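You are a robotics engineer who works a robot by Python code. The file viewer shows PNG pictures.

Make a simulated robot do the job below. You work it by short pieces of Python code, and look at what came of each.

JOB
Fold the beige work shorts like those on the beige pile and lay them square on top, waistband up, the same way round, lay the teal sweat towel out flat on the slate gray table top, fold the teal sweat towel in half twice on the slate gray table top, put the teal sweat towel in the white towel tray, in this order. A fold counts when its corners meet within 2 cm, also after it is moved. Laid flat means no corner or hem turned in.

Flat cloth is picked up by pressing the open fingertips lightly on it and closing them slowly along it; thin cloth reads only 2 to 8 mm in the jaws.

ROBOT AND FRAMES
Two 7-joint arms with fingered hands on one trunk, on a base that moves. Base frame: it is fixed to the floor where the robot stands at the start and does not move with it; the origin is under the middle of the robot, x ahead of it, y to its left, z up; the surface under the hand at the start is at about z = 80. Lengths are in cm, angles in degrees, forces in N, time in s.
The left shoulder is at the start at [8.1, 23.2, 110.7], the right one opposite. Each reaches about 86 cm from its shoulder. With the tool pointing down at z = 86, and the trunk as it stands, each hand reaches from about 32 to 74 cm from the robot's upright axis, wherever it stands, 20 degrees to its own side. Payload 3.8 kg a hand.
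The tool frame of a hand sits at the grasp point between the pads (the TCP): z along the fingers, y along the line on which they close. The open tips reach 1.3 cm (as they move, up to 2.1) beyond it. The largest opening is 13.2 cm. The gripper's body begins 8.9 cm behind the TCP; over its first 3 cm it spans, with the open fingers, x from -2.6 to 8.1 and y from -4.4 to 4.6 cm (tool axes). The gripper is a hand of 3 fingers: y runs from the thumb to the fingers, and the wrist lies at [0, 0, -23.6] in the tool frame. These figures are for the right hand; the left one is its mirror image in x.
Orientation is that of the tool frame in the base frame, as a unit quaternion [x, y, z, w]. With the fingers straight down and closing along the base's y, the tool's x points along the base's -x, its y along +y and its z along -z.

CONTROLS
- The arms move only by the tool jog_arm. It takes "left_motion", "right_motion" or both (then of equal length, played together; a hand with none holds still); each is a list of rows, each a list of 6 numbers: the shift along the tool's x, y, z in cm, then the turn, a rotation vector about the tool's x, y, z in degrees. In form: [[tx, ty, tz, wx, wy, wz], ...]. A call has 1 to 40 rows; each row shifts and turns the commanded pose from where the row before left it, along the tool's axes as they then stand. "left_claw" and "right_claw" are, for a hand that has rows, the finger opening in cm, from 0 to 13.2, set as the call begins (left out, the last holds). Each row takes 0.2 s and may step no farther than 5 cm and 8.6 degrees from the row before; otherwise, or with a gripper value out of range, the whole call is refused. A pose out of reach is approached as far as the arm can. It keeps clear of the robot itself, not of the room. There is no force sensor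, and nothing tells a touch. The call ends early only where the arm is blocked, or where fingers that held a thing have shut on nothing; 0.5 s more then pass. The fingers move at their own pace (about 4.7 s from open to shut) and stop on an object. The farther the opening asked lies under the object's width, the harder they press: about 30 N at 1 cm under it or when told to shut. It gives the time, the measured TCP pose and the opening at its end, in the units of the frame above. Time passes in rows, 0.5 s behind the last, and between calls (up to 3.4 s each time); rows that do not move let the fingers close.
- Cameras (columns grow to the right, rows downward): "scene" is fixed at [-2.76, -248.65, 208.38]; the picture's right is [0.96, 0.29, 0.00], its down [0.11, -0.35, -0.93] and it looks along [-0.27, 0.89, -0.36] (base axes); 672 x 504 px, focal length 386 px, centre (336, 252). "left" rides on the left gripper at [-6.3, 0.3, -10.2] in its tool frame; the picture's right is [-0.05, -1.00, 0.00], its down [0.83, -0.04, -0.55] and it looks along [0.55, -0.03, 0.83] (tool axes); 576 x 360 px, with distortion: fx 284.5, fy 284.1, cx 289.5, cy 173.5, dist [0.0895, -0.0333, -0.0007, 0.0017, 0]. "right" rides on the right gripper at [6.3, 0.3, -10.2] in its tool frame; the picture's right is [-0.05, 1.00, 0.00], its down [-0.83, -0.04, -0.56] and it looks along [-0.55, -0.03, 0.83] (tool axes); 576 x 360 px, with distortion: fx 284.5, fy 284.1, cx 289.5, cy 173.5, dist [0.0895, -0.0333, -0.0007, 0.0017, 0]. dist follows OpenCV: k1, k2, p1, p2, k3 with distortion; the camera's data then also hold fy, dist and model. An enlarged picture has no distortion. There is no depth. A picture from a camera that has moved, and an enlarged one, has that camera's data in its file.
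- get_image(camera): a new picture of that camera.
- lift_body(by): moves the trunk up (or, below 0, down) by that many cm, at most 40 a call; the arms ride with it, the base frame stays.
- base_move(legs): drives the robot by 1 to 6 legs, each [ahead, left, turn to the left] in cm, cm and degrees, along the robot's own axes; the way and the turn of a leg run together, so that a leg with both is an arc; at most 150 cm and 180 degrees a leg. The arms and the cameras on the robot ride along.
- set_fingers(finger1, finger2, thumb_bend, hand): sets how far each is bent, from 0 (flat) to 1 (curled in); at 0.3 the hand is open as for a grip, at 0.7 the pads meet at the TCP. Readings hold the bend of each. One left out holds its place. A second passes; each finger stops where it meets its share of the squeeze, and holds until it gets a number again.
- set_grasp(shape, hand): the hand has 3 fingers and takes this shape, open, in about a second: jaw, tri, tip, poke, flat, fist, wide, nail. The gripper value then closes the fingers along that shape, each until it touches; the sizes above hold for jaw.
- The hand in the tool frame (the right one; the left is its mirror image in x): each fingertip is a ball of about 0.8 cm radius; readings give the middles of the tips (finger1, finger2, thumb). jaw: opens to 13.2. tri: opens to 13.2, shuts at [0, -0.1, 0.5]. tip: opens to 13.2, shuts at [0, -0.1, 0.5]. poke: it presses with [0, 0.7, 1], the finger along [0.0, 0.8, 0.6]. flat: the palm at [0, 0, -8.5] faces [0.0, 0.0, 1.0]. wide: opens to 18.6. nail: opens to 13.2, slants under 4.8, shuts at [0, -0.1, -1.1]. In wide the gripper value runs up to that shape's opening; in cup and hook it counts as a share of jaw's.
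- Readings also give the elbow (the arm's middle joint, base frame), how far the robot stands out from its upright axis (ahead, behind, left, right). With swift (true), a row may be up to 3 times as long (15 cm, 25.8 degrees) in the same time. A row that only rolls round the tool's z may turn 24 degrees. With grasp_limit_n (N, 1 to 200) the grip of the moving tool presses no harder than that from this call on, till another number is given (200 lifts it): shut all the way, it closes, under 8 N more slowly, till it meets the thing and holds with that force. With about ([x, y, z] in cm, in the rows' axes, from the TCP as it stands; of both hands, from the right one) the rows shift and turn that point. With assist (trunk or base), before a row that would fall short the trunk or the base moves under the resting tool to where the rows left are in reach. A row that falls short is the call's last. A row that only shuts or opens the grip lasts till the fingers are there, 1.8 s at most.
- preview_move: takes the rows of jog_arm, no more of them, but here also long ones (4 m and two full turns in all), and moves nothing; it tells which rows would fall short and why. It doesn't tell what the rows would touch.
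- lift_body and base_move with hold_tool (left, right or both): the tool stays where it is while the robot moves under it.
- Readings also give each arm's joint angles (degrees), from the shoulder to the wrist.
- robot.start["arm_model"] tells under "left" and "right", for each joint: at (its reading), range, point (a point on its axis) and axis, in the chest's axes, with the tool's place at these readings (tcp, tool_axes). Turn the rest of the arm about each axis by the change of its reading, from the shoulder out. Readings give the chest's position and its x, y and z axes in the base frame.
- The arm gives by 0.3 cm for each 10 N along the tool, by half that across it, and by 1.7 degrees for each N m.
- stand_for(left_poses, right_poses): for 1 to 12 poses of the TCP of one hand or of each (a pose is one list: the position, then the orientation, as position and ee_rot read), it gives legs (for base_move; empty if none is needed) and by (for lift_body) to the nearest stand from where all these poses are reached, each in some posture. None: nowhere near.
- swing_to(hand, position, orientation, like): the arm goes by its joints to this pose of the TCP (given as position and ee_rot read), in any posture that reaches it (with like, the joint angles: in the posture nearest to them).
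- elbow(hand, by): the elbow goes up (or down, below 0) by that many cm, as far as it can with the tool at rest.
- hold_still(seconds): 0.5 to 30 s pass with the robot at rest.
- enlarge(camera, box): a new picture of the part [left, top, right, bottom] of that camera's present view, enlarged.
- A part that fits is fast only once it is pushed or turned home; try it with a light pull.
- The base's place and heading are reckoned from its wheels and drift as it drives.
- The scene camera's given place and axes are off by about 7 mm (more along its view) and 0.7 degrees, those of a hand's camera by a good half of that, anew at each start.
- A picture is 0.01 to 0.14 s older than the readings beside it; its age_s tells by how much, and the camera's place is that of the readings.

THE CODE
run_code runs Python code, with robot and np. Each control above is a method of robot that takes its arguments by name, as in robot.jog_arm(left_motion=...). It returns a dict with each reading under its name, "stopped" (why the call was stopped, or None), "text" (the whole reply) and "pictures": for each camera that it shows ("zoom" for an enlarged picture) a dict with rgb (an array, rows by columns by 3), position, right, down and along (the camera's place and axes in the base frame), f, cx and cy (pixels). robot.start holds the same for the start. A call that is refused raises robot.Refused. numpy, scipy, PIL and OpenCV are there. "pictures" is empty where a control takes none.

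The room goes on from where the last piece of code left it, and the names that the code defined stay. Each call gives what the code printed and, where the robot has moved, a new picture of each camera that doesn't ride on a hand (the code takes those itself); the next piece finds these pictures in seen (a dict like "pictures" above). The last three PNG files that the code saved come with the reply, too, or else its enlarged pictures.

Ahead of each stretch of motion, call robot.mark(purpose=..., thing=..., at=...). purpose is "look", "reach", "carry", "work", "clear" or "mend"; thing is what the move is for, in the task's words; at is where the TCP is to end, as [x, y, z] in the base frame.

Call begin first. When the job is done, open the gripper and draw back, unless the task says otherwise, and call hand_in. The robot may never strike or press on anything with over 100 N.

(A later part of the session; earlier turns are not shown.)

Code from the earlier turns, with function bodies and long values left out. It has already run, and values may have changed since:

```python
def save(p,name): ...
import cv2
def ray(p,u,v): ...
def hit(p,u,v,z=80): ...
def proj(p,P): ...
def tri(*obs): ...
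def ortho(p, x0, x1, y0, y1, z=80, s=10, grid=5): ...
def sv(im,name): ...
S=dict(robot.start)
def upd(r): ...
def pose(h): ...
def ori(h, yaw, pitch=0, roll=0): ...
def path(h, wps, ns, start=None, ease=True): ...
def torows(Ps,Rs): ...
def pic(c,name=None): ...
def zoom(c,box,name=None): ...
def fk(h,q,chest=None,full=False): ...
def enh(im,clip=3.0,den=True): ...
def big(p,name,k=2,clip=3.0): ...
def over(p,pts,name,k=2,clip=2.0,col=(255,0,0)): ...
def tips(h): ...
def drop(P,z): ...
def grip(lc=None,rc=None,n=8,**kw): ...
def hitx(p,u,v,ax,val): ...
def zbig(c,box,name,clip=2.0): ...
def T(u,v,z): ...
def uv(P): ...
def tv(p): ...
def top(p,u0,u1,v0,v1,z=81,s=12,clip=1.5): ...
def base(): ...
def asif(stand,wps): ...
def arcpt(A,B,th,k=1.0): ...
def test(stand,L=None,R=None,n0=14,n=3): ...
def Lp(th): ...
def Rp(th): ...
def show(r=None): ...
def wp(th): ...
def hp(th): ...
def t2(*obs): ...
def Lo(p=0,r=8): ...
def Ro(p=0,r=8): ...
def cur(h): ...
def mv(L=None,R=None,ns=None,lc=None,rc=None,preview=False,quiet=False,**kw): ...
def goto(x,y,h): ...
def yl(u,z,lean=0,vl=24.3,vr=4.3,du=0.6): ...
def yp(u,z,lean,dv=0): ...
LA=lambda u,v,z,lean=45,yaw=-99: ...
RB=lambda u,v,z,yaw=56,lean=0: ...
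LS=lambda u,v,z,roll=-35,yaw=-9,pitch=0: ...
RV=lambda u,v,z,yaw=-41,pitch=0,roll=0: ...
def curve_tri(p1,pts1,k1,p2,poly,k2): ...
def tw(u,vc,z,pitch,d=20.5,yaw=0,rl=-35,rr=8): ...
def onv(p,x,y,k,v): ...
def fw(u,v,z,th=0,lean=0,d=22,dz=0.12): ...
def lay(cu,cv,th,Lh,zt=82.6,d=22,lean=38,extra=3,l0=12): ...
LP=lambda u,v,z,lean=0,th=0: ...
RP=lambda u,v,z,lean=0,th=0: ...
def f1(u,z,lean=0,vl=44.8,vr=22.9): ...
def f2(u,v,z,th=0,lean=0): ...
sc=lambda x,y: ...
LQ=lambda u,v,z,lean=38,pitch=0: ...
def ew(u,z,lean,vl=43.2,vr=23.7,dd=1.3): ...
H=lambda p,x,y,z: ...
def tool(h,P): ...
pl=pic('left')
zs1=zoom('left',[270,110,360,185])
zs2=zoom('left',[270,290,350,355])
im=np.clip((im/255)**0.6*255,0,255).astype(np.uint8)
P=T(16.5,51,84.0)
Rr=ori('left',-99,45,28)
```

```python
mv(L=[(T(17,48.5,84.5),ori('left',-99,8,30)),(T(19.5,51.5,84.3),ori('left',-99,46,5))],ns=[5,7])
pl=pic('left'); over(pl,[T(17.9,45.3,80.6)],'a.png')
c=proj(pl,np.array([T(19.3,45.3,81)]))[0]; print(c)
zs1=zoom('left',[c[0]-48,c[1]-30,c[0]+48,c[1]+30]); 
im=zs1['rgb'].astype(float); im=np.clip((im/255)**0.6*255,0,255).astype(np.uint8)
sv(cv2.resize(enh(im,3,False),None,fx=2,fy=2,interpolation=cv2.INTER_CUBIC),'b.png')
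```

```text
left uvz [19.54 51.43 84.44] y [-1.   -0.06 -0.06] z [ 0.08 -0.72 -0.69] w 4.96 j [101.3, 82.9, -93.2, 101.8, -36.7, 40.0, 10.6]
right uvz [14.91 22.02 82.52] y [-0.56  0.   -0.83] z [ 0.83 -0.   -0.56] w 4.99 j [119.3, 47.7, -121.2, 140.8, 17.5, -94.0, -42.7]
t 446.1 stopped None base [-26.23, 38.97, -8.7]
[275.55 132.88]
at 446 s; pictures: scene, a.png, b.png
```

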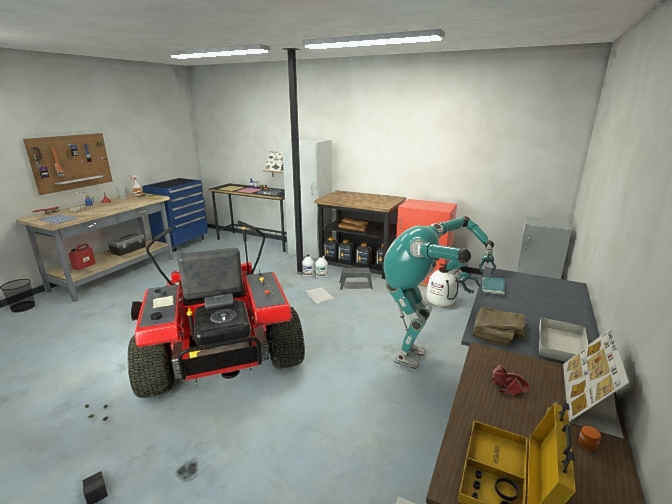

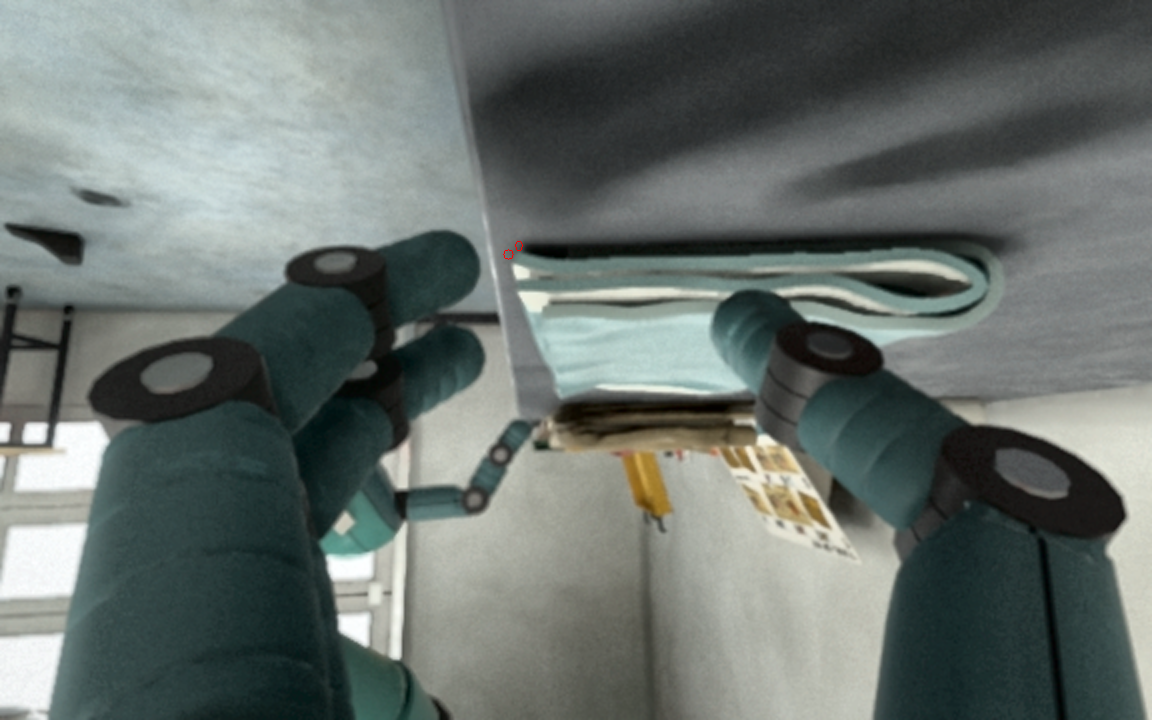

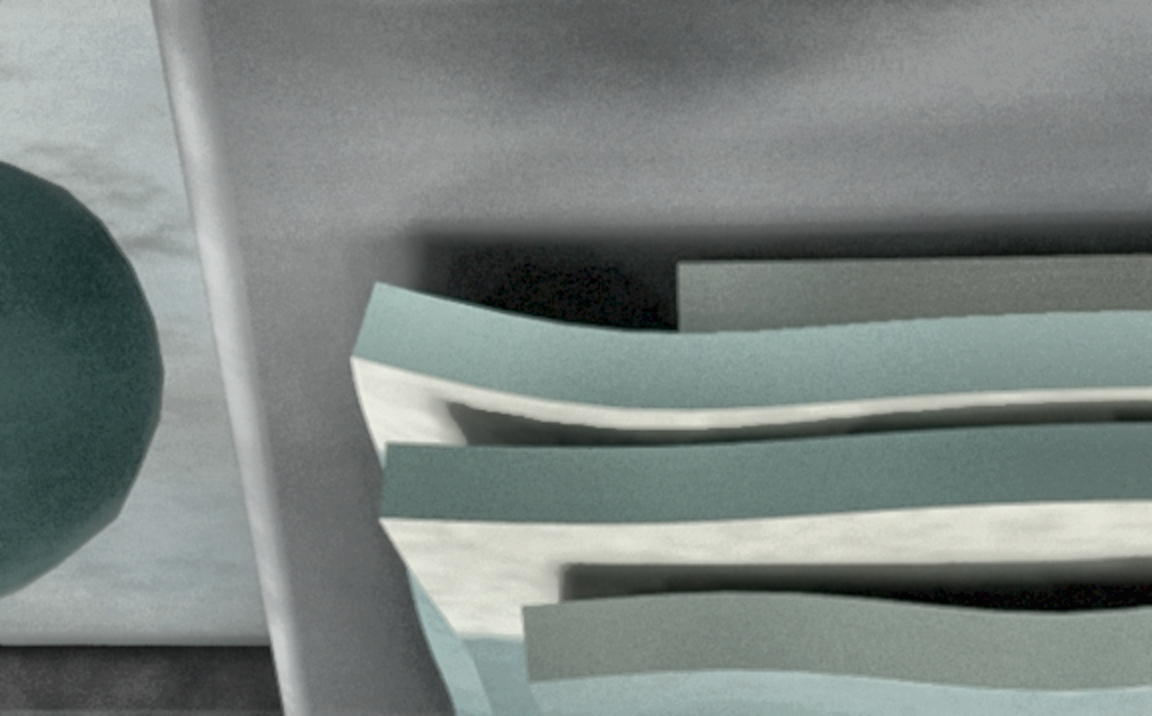

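```python
Rj=ori('left',-99,50,25)
f1t=np.array([-1.21,3.8,0.49])
def LJ(u,v,z): return (T(u,v,z)-Rj.apply(f1t),Rj)
P=LJ(16,43.7,81.15)[0]; print('tcp',uv(P),'cam',uv(P+Rj.apply([-6.3,0.3,-10.2])),'thumb',uv(P+Rj.apply([0,-3.9,0.4])),'f2',uv(P+Rj.apply([1.21,3.8,.5])))
robot.mark(purpose='mend',thing='teal sweat towel',at=[float(x) for x in LJ(18,43.7,81.15)[0]])
mv(L=[LJ(15.2,47,82.5),LJ(15.8,43.7,81.2)],ns=[4,4],lc=6)
def side(name,u=19.3):
    pl=pic('left'); c=proj(pl,np.array([T(u,45.3,81)]))[0]
    z=zoom('left',[c[0]-80,c[1]-50,c[0]+80,c[1]+50])
    im=np.clip((z['rgb']/255.)**0.6*255,0,255).astype(np.uint8)
    sv(cv2.resize(enh(im,3,False),None,fx=2,fy=2,interpolation=cv2.INTER_CUBIC),name); return pl,z
pl,zs1=side('b.png'); over(pl,[],'a.png'); print(uv(tips('left')))
```

```text
tcp [19.24 44.48 83.39] cam [14.7  55.53 84.43] thumb [22.95 45.45 84.22] f2 [16.   42.14 83.  ]
left uvz [19.05 44.33 83.55] y [-0.91 -0.32 -0.27] z [ 0.42 -0.7  -0.58] w 5.92 j [123.1, 74.8, -127.9, 121.0, -47.4, -10.2, 28.3]
right uvz [14.9  22.02 82.5 ] y [-0.56  0.   -0.83] z [ 0.83 -0.   -0.56] w 4.99 j [118.9, 47.4, -121.3, 140.5, 17.3, -93.9, -42.6]
t 448.1 stopped None base [-26.24, 38.96, -8.7]
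[[15.83 43.52 81.32]
 [15.79 41.99 83.08]
 [22.77 45.35 84.31]]
at 448 s; pictures: scene, b.png, a.png
```

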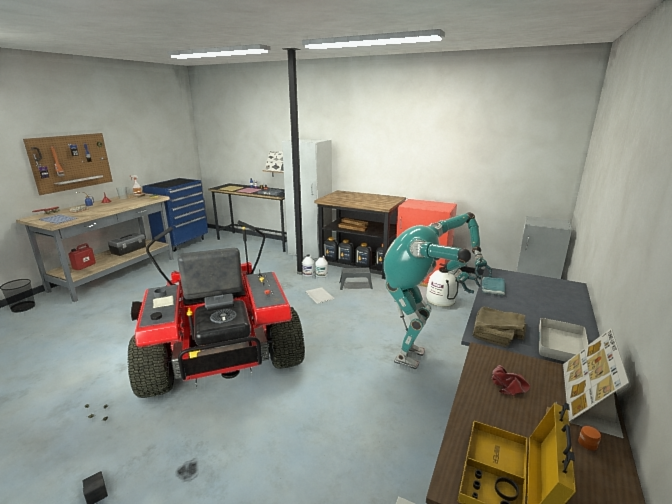

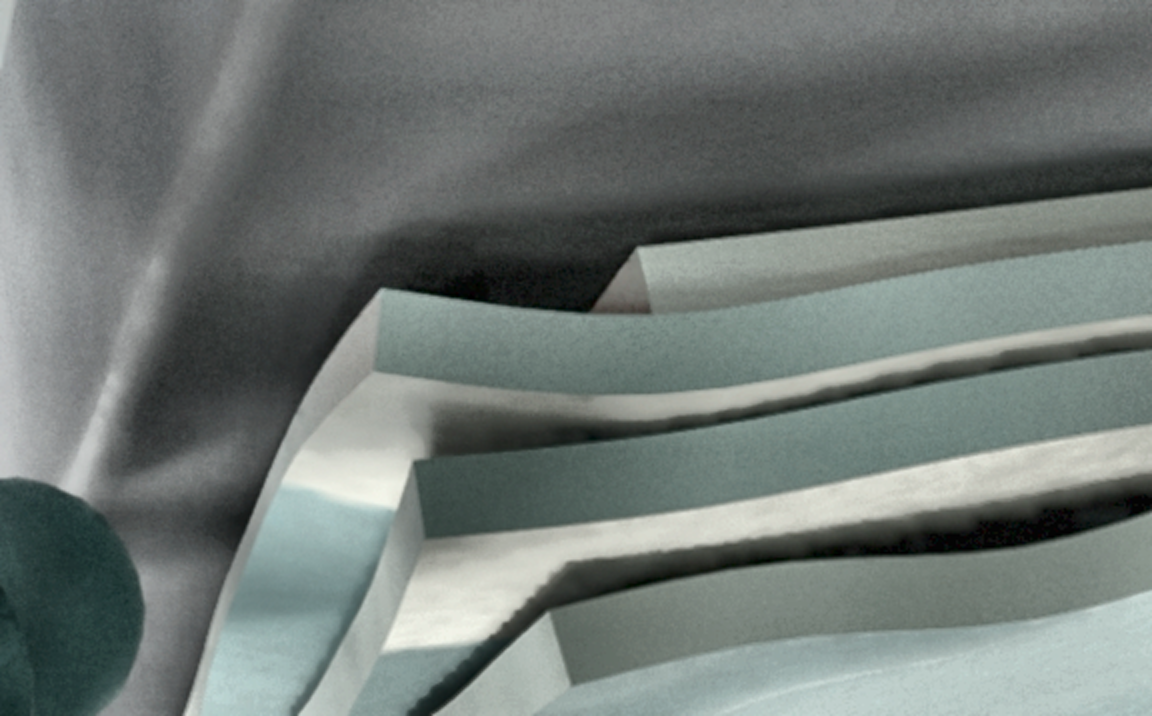

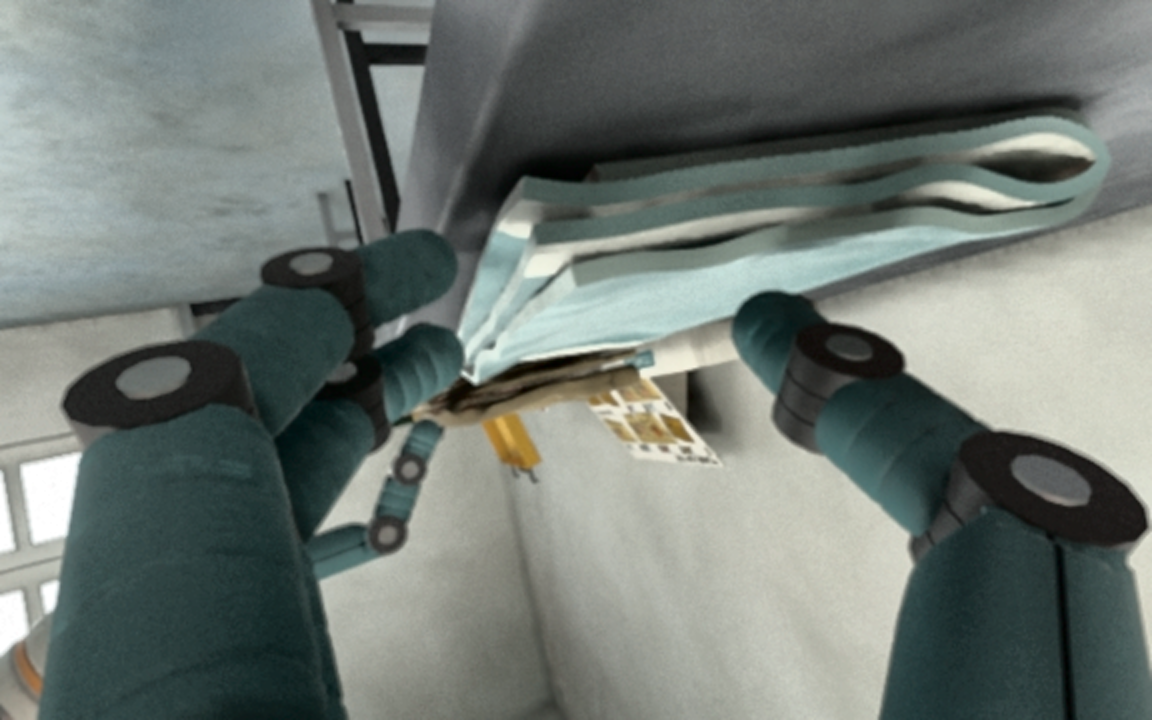

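```python
print('L1',uv(hit(zs1,319,123.5,80.25)),'L2',uv(hit(zs1,191.5,144.5,80.6)))
zs0=zs1
mv(L=[LJ(17.5,43.7,81.05)],ns=[6])
pl,zs1=side('b.png'); over(pl,[],'a.png'); print(uv(tips('left')))
```

```text
L1 [20.04 44.87 80.25] L2 [18.22 45.46 80.6 ]
left uvz [20.68 44.4  83.46] y [-0.91 -0.32 -0.27] z [ 0.42 -0.69 -0.58] w 5.92 j [119.8, 74.7, -123.2, 117.6, -48.8, -6.9, 29.6]
right uvz [14.9  22.03 82.51] y [-0.56  0.   -0.83] z [ 0.83 -0.   -0.56] w 4.99 j [119.0, 47.4, -121.3, 140.5, 17.3, -93.9, -42.6]
t 449.5 stopped None base [-26.24, 38.97, -8.7]
[[17.47 43.58 81.23]
 [17.43 42.04 82.98]
 [24.39 45.43 84.23]]
at 450 s; pictures: scene, b.png, a.png
```

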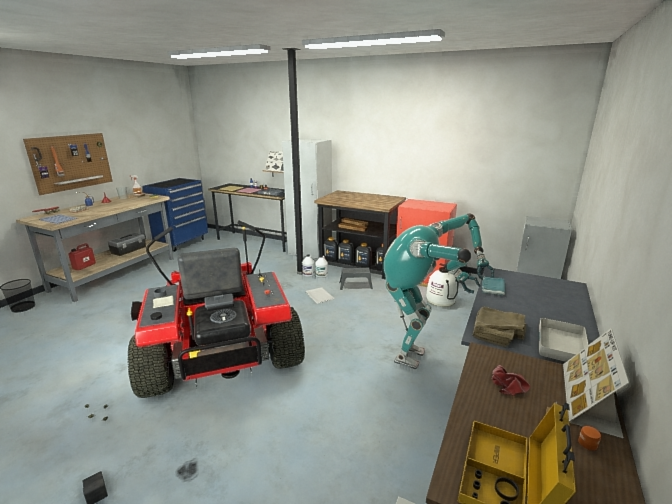

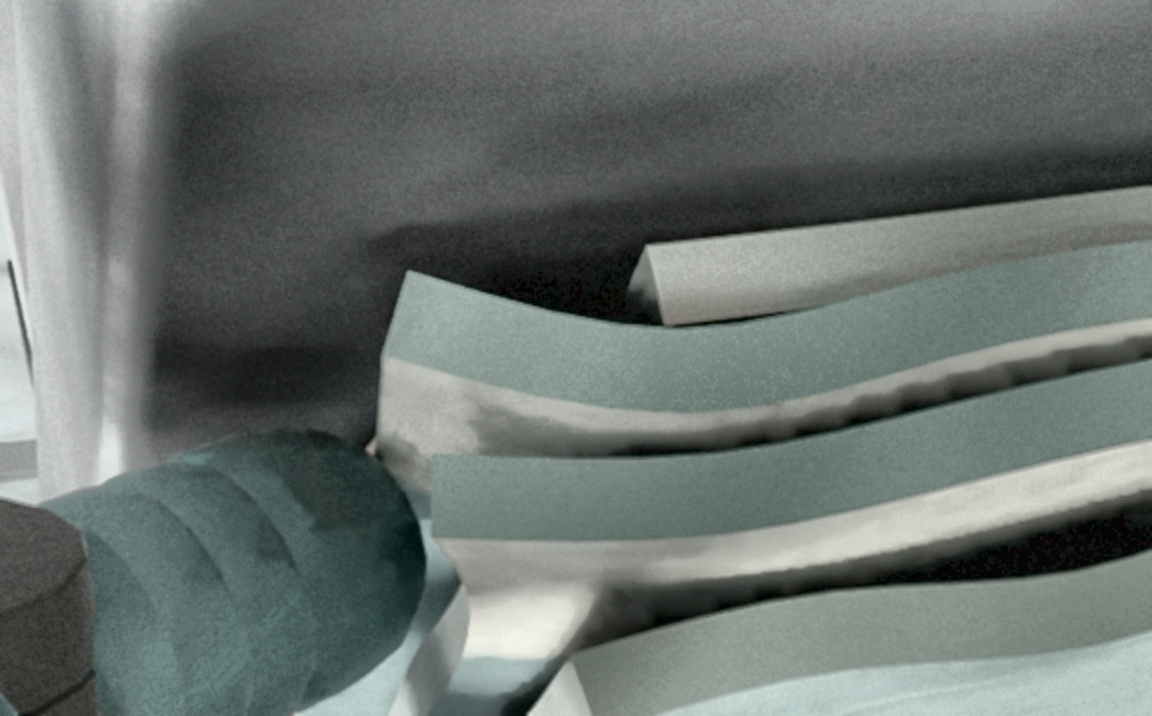

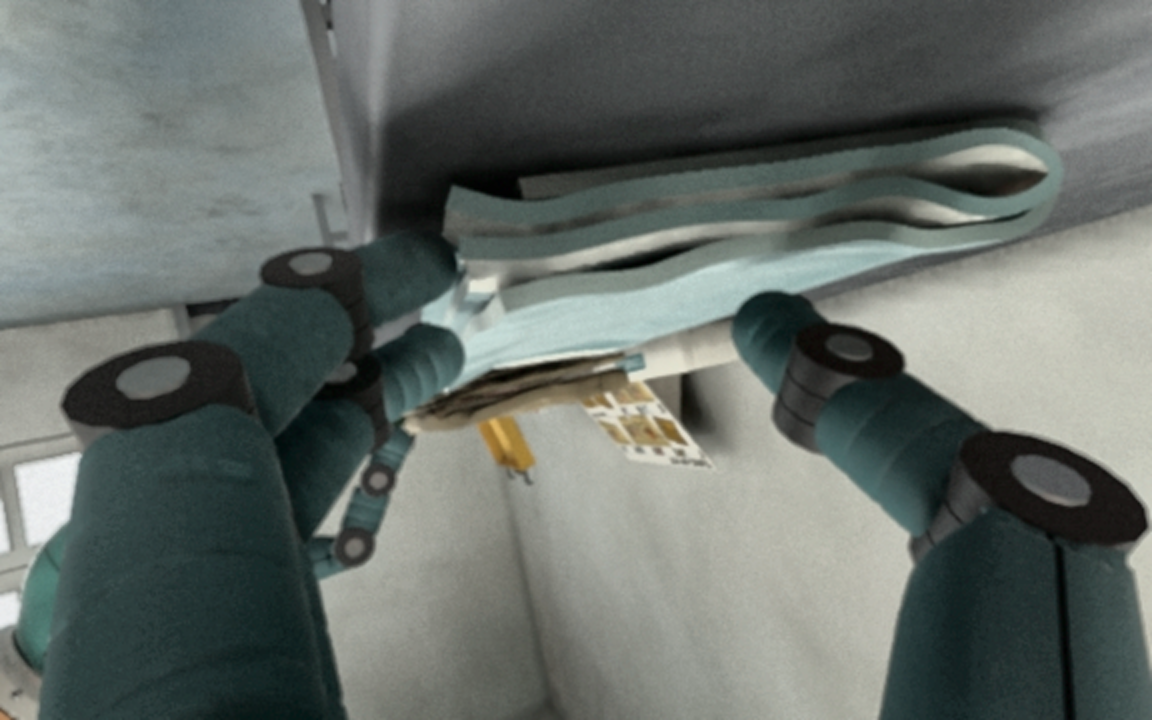

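```python
def onvv(p,x,y,v): return np.round(onv(p,x,y,2,v),2)
for n,a,b,v in(('L1',(638,247),(647,245),44.8),('L2',(383,289),(408,270),45.5),('L3',(414,462),(432,455),45.3),('L4',(550,612),(573,653),44.9)):
    print(n,onvv(zs0,*a,v),onvv(zs1,*b,v))
print(t2((zs0,638,247,2),(zs1,647,245,2)))
zt=zbig('scene',[474,276,510,303],'c.png',2.5)
```

```text
L1 [20.08 44.8  80.22] [19.99 44.8  80.24]
L2 [18.2  45.5  80.62] [18.48 45.5  80.54]
L3 [18.22 45.3  81.48] [18.44 45.3  81.42]
L4 [18.95 44.9  82.3 ] [19.03 44.9  82.45]
(array([19.81, 45.31, 80.44]), [0.01, 0.01])
at 450 s; pictures: c.png
```

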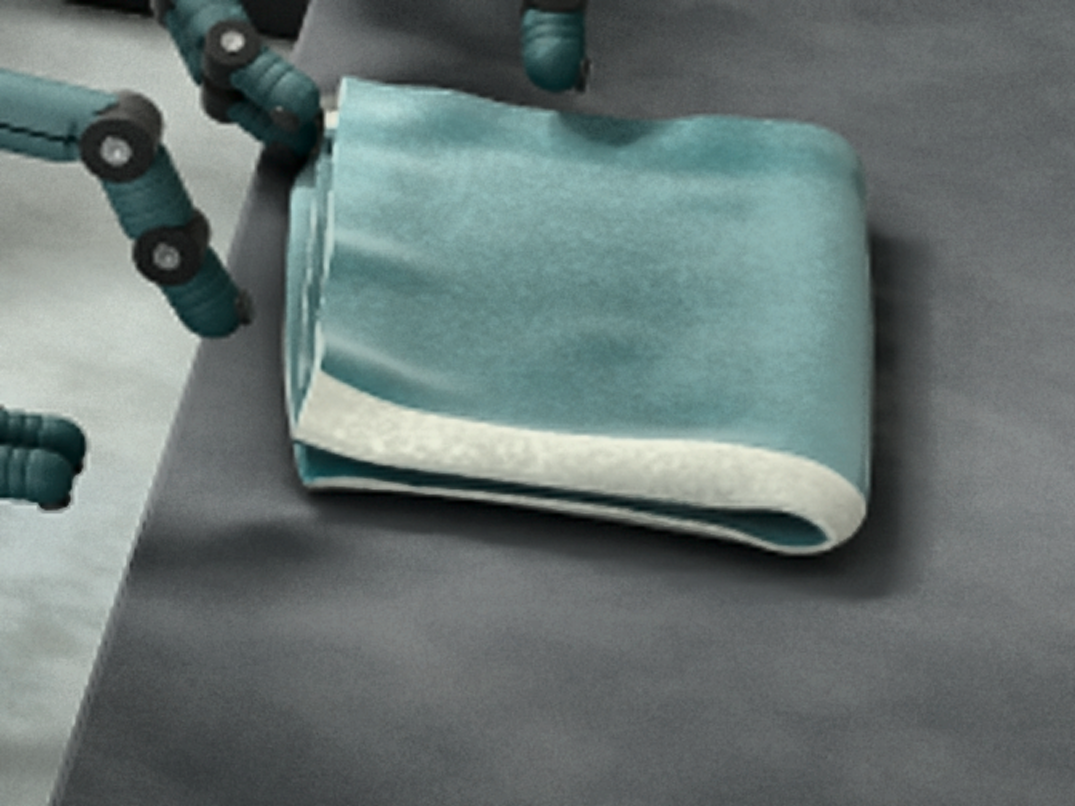

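```python
mv(L=[LJ(17.65,43.7,81.55),LJ(18.2,43.7,81.7)],ns=[3,3])
pl,zs1=side('b.png'); over(pl,[],'a.png'); print(uv(tips('left')))
```

```text
left uvz [21.4  44.32 84.03] y [-0.91 -0.32 -0.27] z [ 0.42 -0.69 -0.58] w 5.92 j [119.7, 74.8, -121.6, 116.5, -48.7, -5.1, 30.0]
right uvz [14.9  22.02 82.51] y [-0.56  0.   -0.83] z [ 0.83 -0.   -0.56] w 4.99 j [119.0, 47.4, -121.3, 140.5, 17.3, -93.9, -42.6]
t 451.1 stopped None base [-26.24, 38.96, -8.7]
[[18.19 43.5  81.8 ]
 [18.15 41.96 83.55]
 [25.12 45.35 84.8 ]]
at 451 s; pictures: scene, b.png, a.png
```

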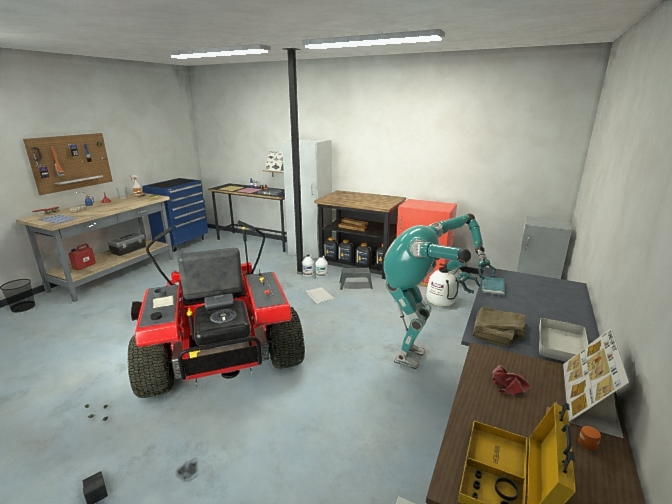

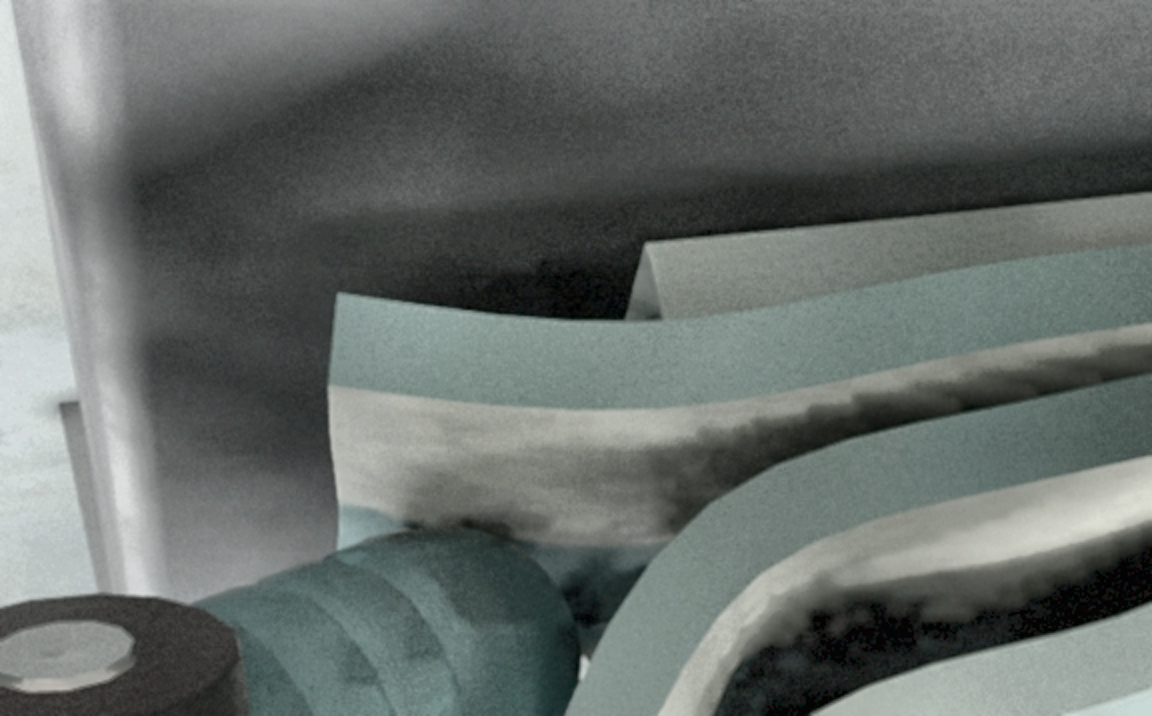

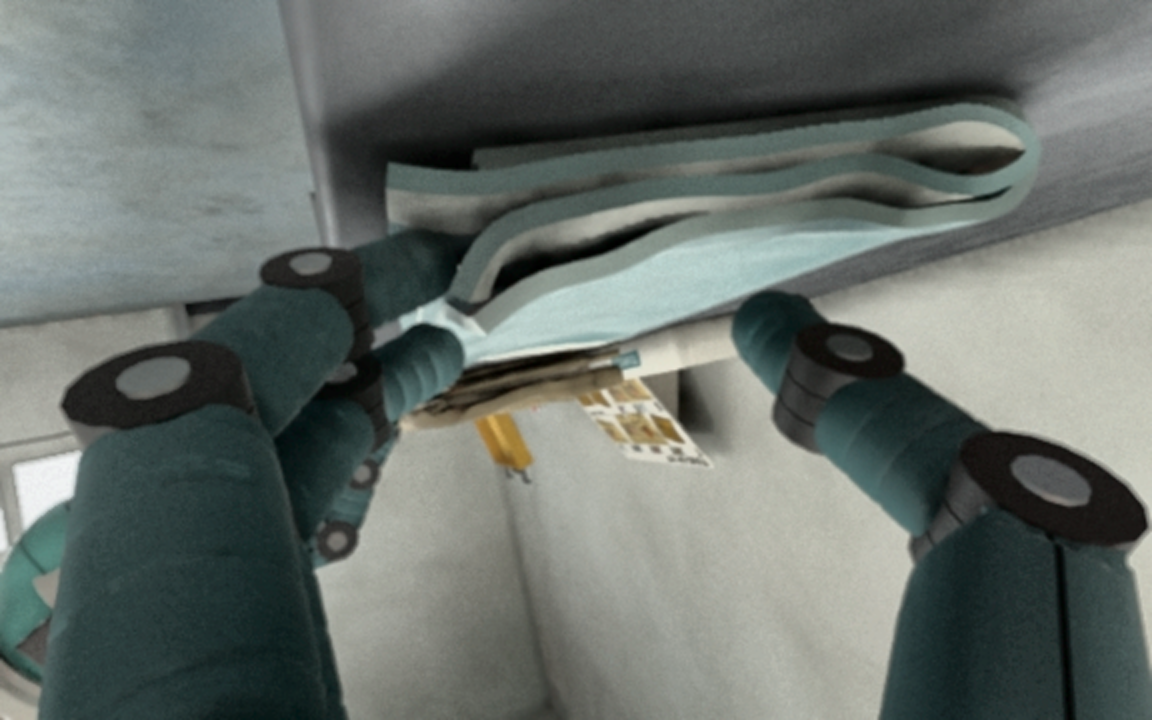

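```python
f1t=np.array(S['left_fingertips'][0]); print(f1t)
def LF(u,v,z,yaw,pitch,lean,ft=None):
    Rr=ori('left',yaw,pitch,lean); return (T(u,v,z)-Rr.apply(f1t if ft is None else ft),Rr)
W=[LF(18.3,43.6,81.9,-118,35,26),LF(18.4,43.6,82.0,-122,5,32),LF(18.7,43.5,82.0,-99,0,38)]
for P,Rr in W: print(np.round(uv(P+Rr.apply(np.array(S['left_fingertips']))),1).tolist())
robot.mark(purpose='mend',thing='teal sweat towel',at=[float(x) for x in W[-1][0]])
mv(L=W,ns=[4,5,4])
pl=pic('left'); over(pl,[],'a.png')
zt=zbig('scene',[470,270,510,300],'c.png',2.5)
```

```text
[-1.19  3.78  0.51]
[[18.3, 43.6, 81.9], [17.6, 41.8, 83.2], [25.1, 42.4, 85.4]]
[[18.4, 43.6, 82.0], [17.5, 41.5, 82.1], [24.0, 40.4, 86.3]]
[[18.7, 43.5, 82.0], [18.7, 41.2, 81.9], [24.7, 42.4, 86.8]]
left uvz [21.33 42.14 84.87] y [-0.79 -0.   -0.62] z [ 0.62 -0.   -0.79] w 5.92 j [128.9, 51.0, -111.2, 122.6, -129.6, 66.7, 114.3]
right uvz [14.89 22.04 82.51] y [-0.56  0.   -0.83] z [ 0.83 -0.   -0.56] w 4.99 j [119.3, 47.6, -121.2, 140.7, 17.5, -94.0, -42.7]
t 454.6 stopped None base [-26.24, 38.96, -8.7]
at 455 s; pictures: scene, a.png, c.png
```

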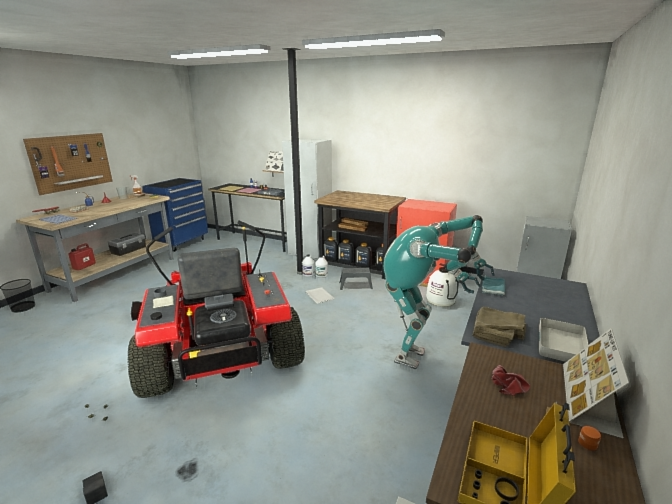

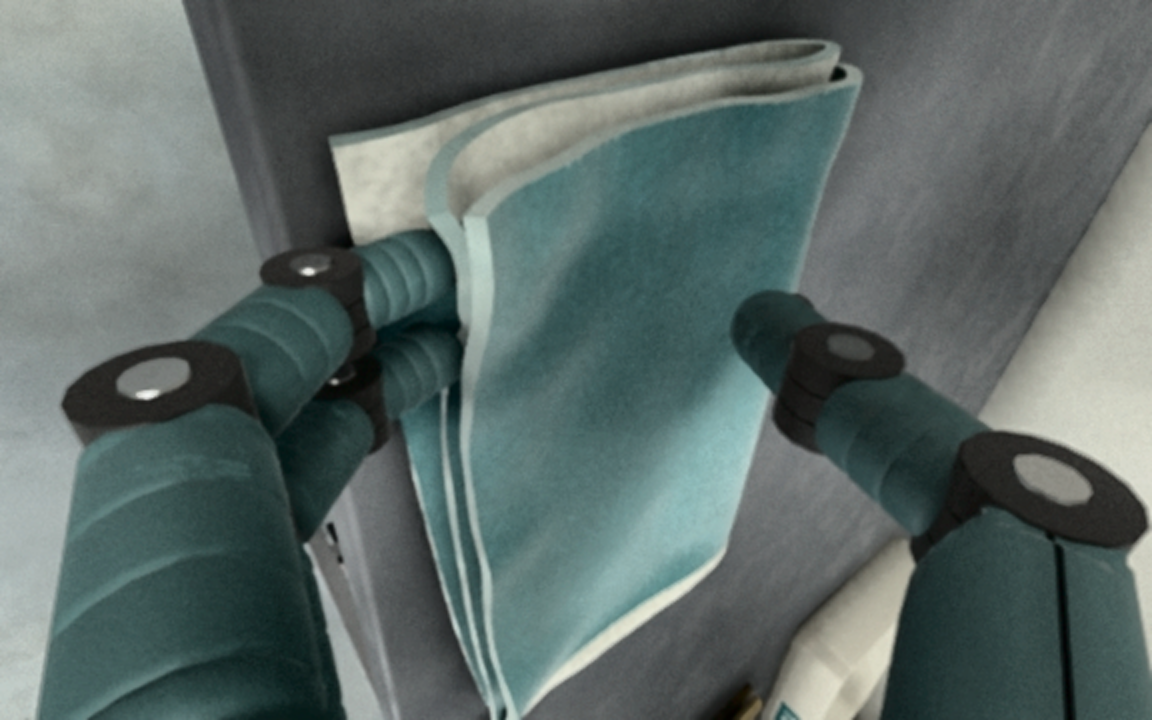

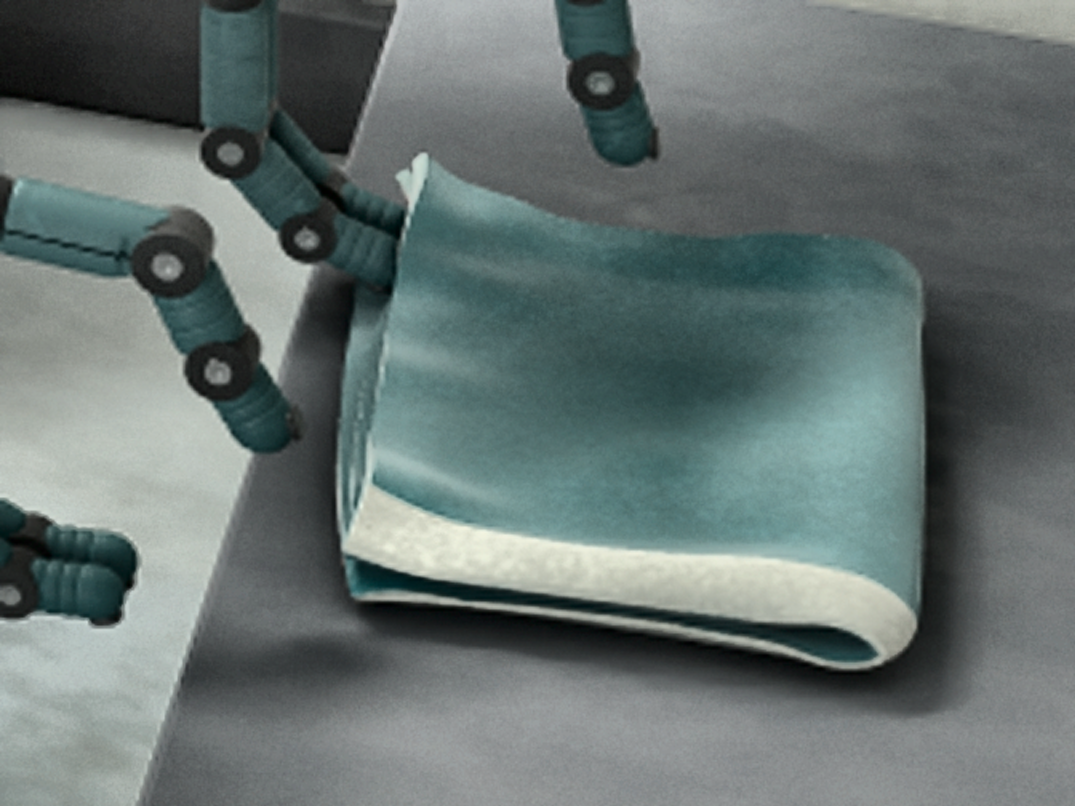

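```python
zl=zbig('left',[170,90,290,230],'a.png',3.0)
pr=pic('right'); c=proj(pr,np.array([T(19,42,82)]))[0]; print(c)
zr=zbig('right',[c[0]-48,min(c[1]-30,299),c[0]+48,min(c[1]+30,359)],'b.png',3.0)
```

```text
[281.1  332.31]
at 455 s; pictures: a.png, b.png
```

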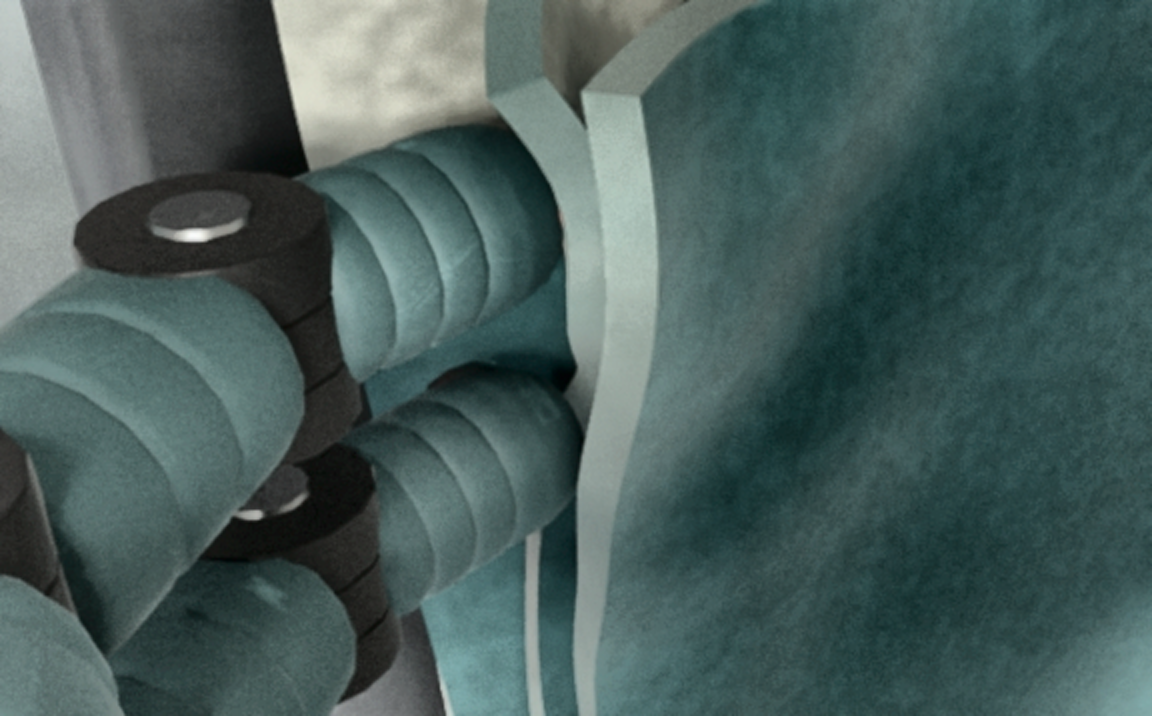

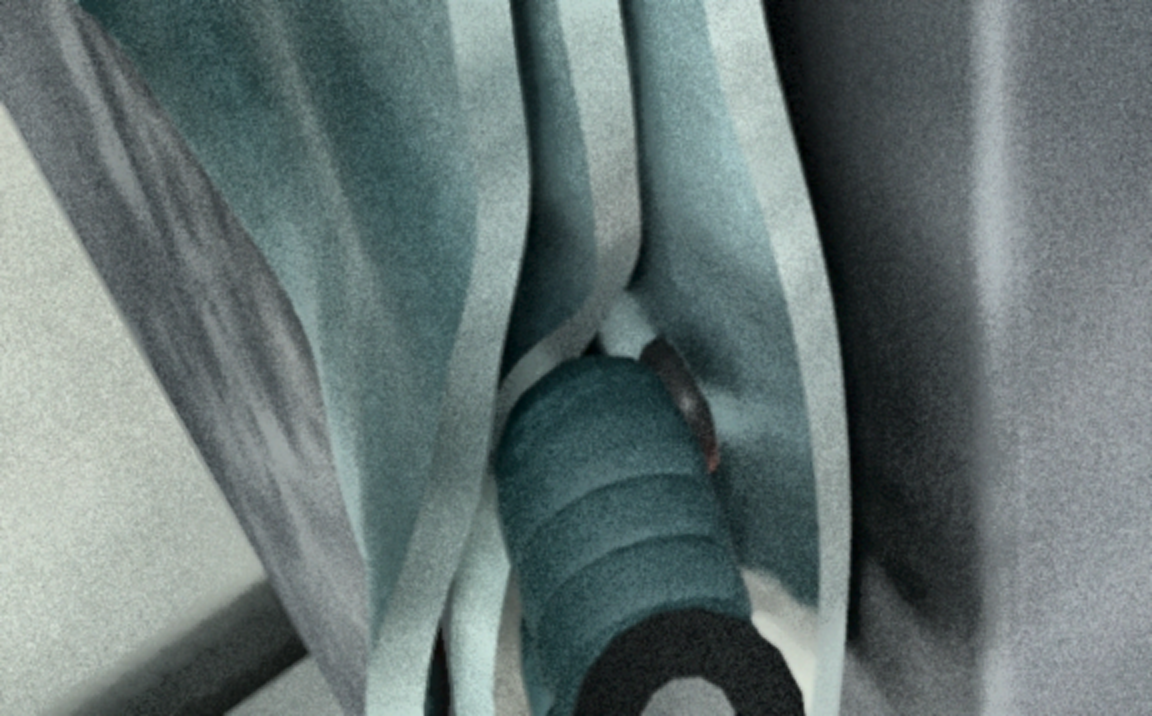

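```python
W=[LF(18.7,43.4,83.3,-99,0,52),LF(20.0,43.3,82.9,-99,0,50)]
mv(L=W,ns=[4,4])
pl=pic('left'); over(pl,[],'a.png')
pr=pic('right'); c=proj(pr,np.array([T(19,42,82)]))[0]
zr=zbig('right',[c[0]-80,260,c[0]+80,359],'b.png',3.0)
zt=zbig('scene',[470,270,510,300],'c.png',2.5)
```

```text
left uvz [22.04 41.99 86.22] y [-0.64  0.   -0.77] z [ 0.77  0.   -0.64] w 5.92 j [128.4, 48.3, -113.8, 126.7, -143.8, 75.7, 124.6]
right uvz [14.91 22.03 82.52] y [-0.56  0.   -0.83] z [ 0.83 -0.   -0.56] w 4.99 j [119.4, 47.7, -121.1, 140.8, 17.5, -94.0, -42.8]
t 456.7 stopped None base [-26.24, 38.97, -8.7]
at 457 s; pictures: scene, a.png, b.png, c.png
```

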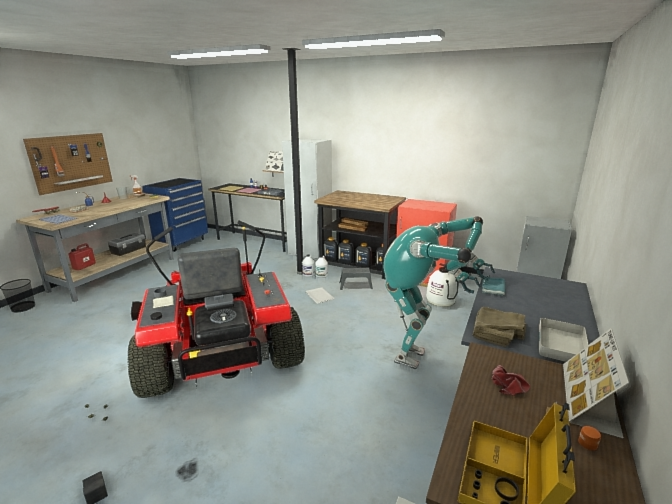

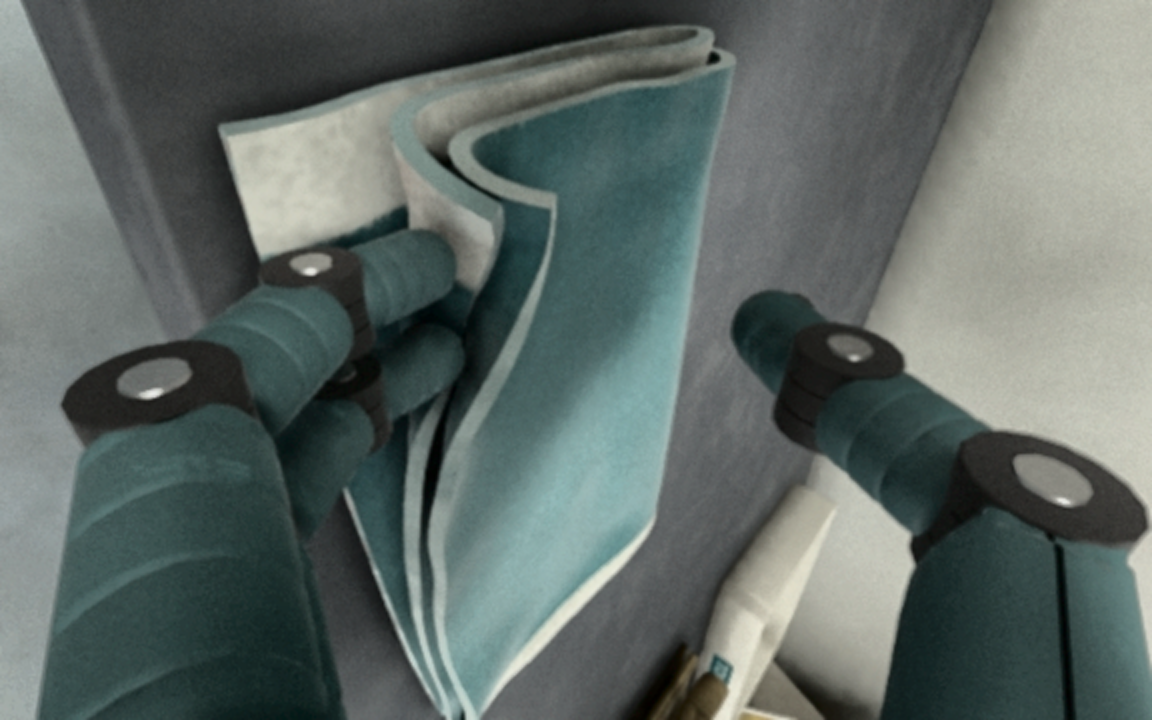

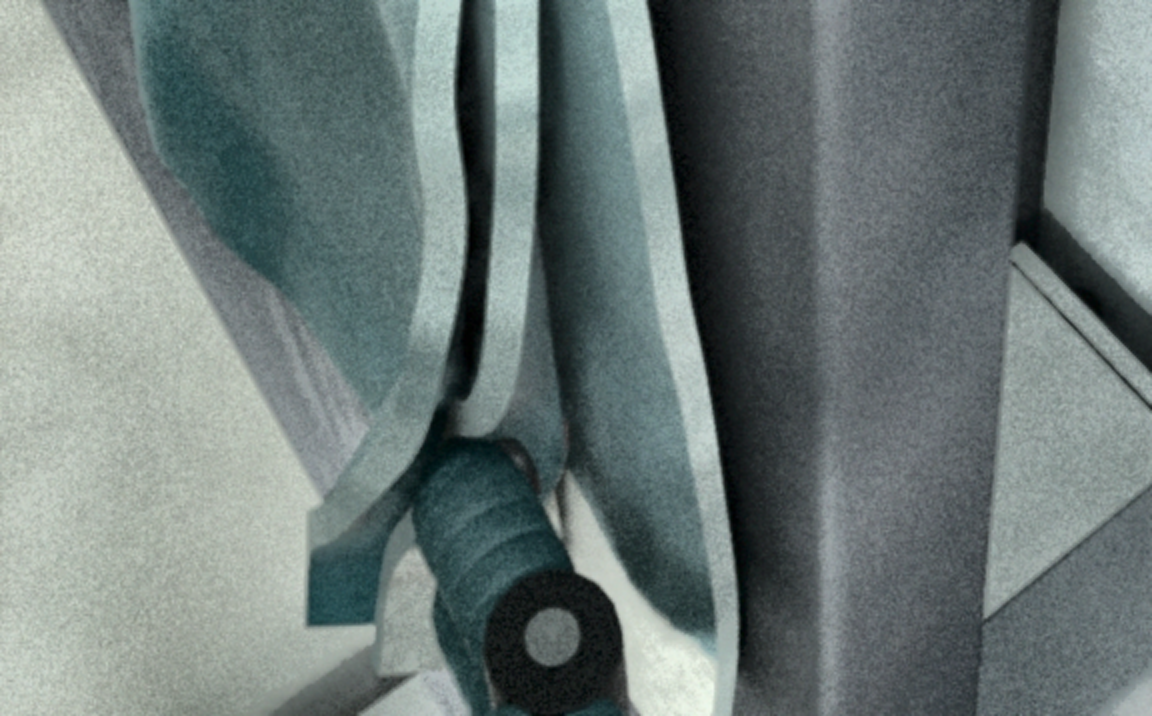

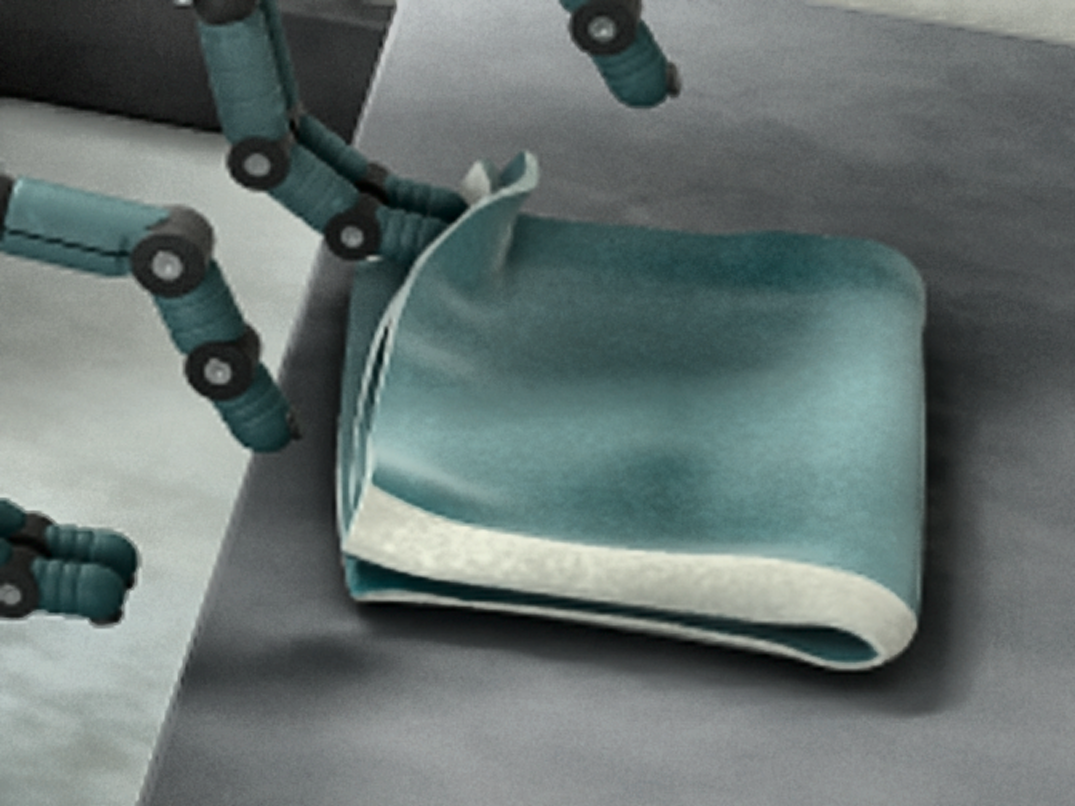

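```python
show()
p=pic('left'); over(p,[],'l.png')
p2=pic('right'); over(p2,[],'r.png')
zbig('scene',[455,255,530,315],'s.png')
print(tips('left'))
```

```text
left uvz [22.04 41.99 86.22] y [-0.64  0.   -0.77] z [ 0.77  0.   -0.64] w 5.92 j [128.4, 48.3, -113.8, 126.7, -143.8, 75.7, 124.6]
right uvz [14.91 22.03 82.52] y [-0.56  0.   -0.83] z [ 0.83 -0.   -0.56] w 4.99 j [119.4, 47.7, -121.1, 140.8, 17.5, -94.0, -42.8]
t 456.7 stopped None base [-26.24, 38.97, -8.7]
[[26.37 39.62 83.  ]
 [26.   37.32 82.93]
 [31.   37.75 88.96]]
at 457 s; pictures: l.png, r.png, s.png
```

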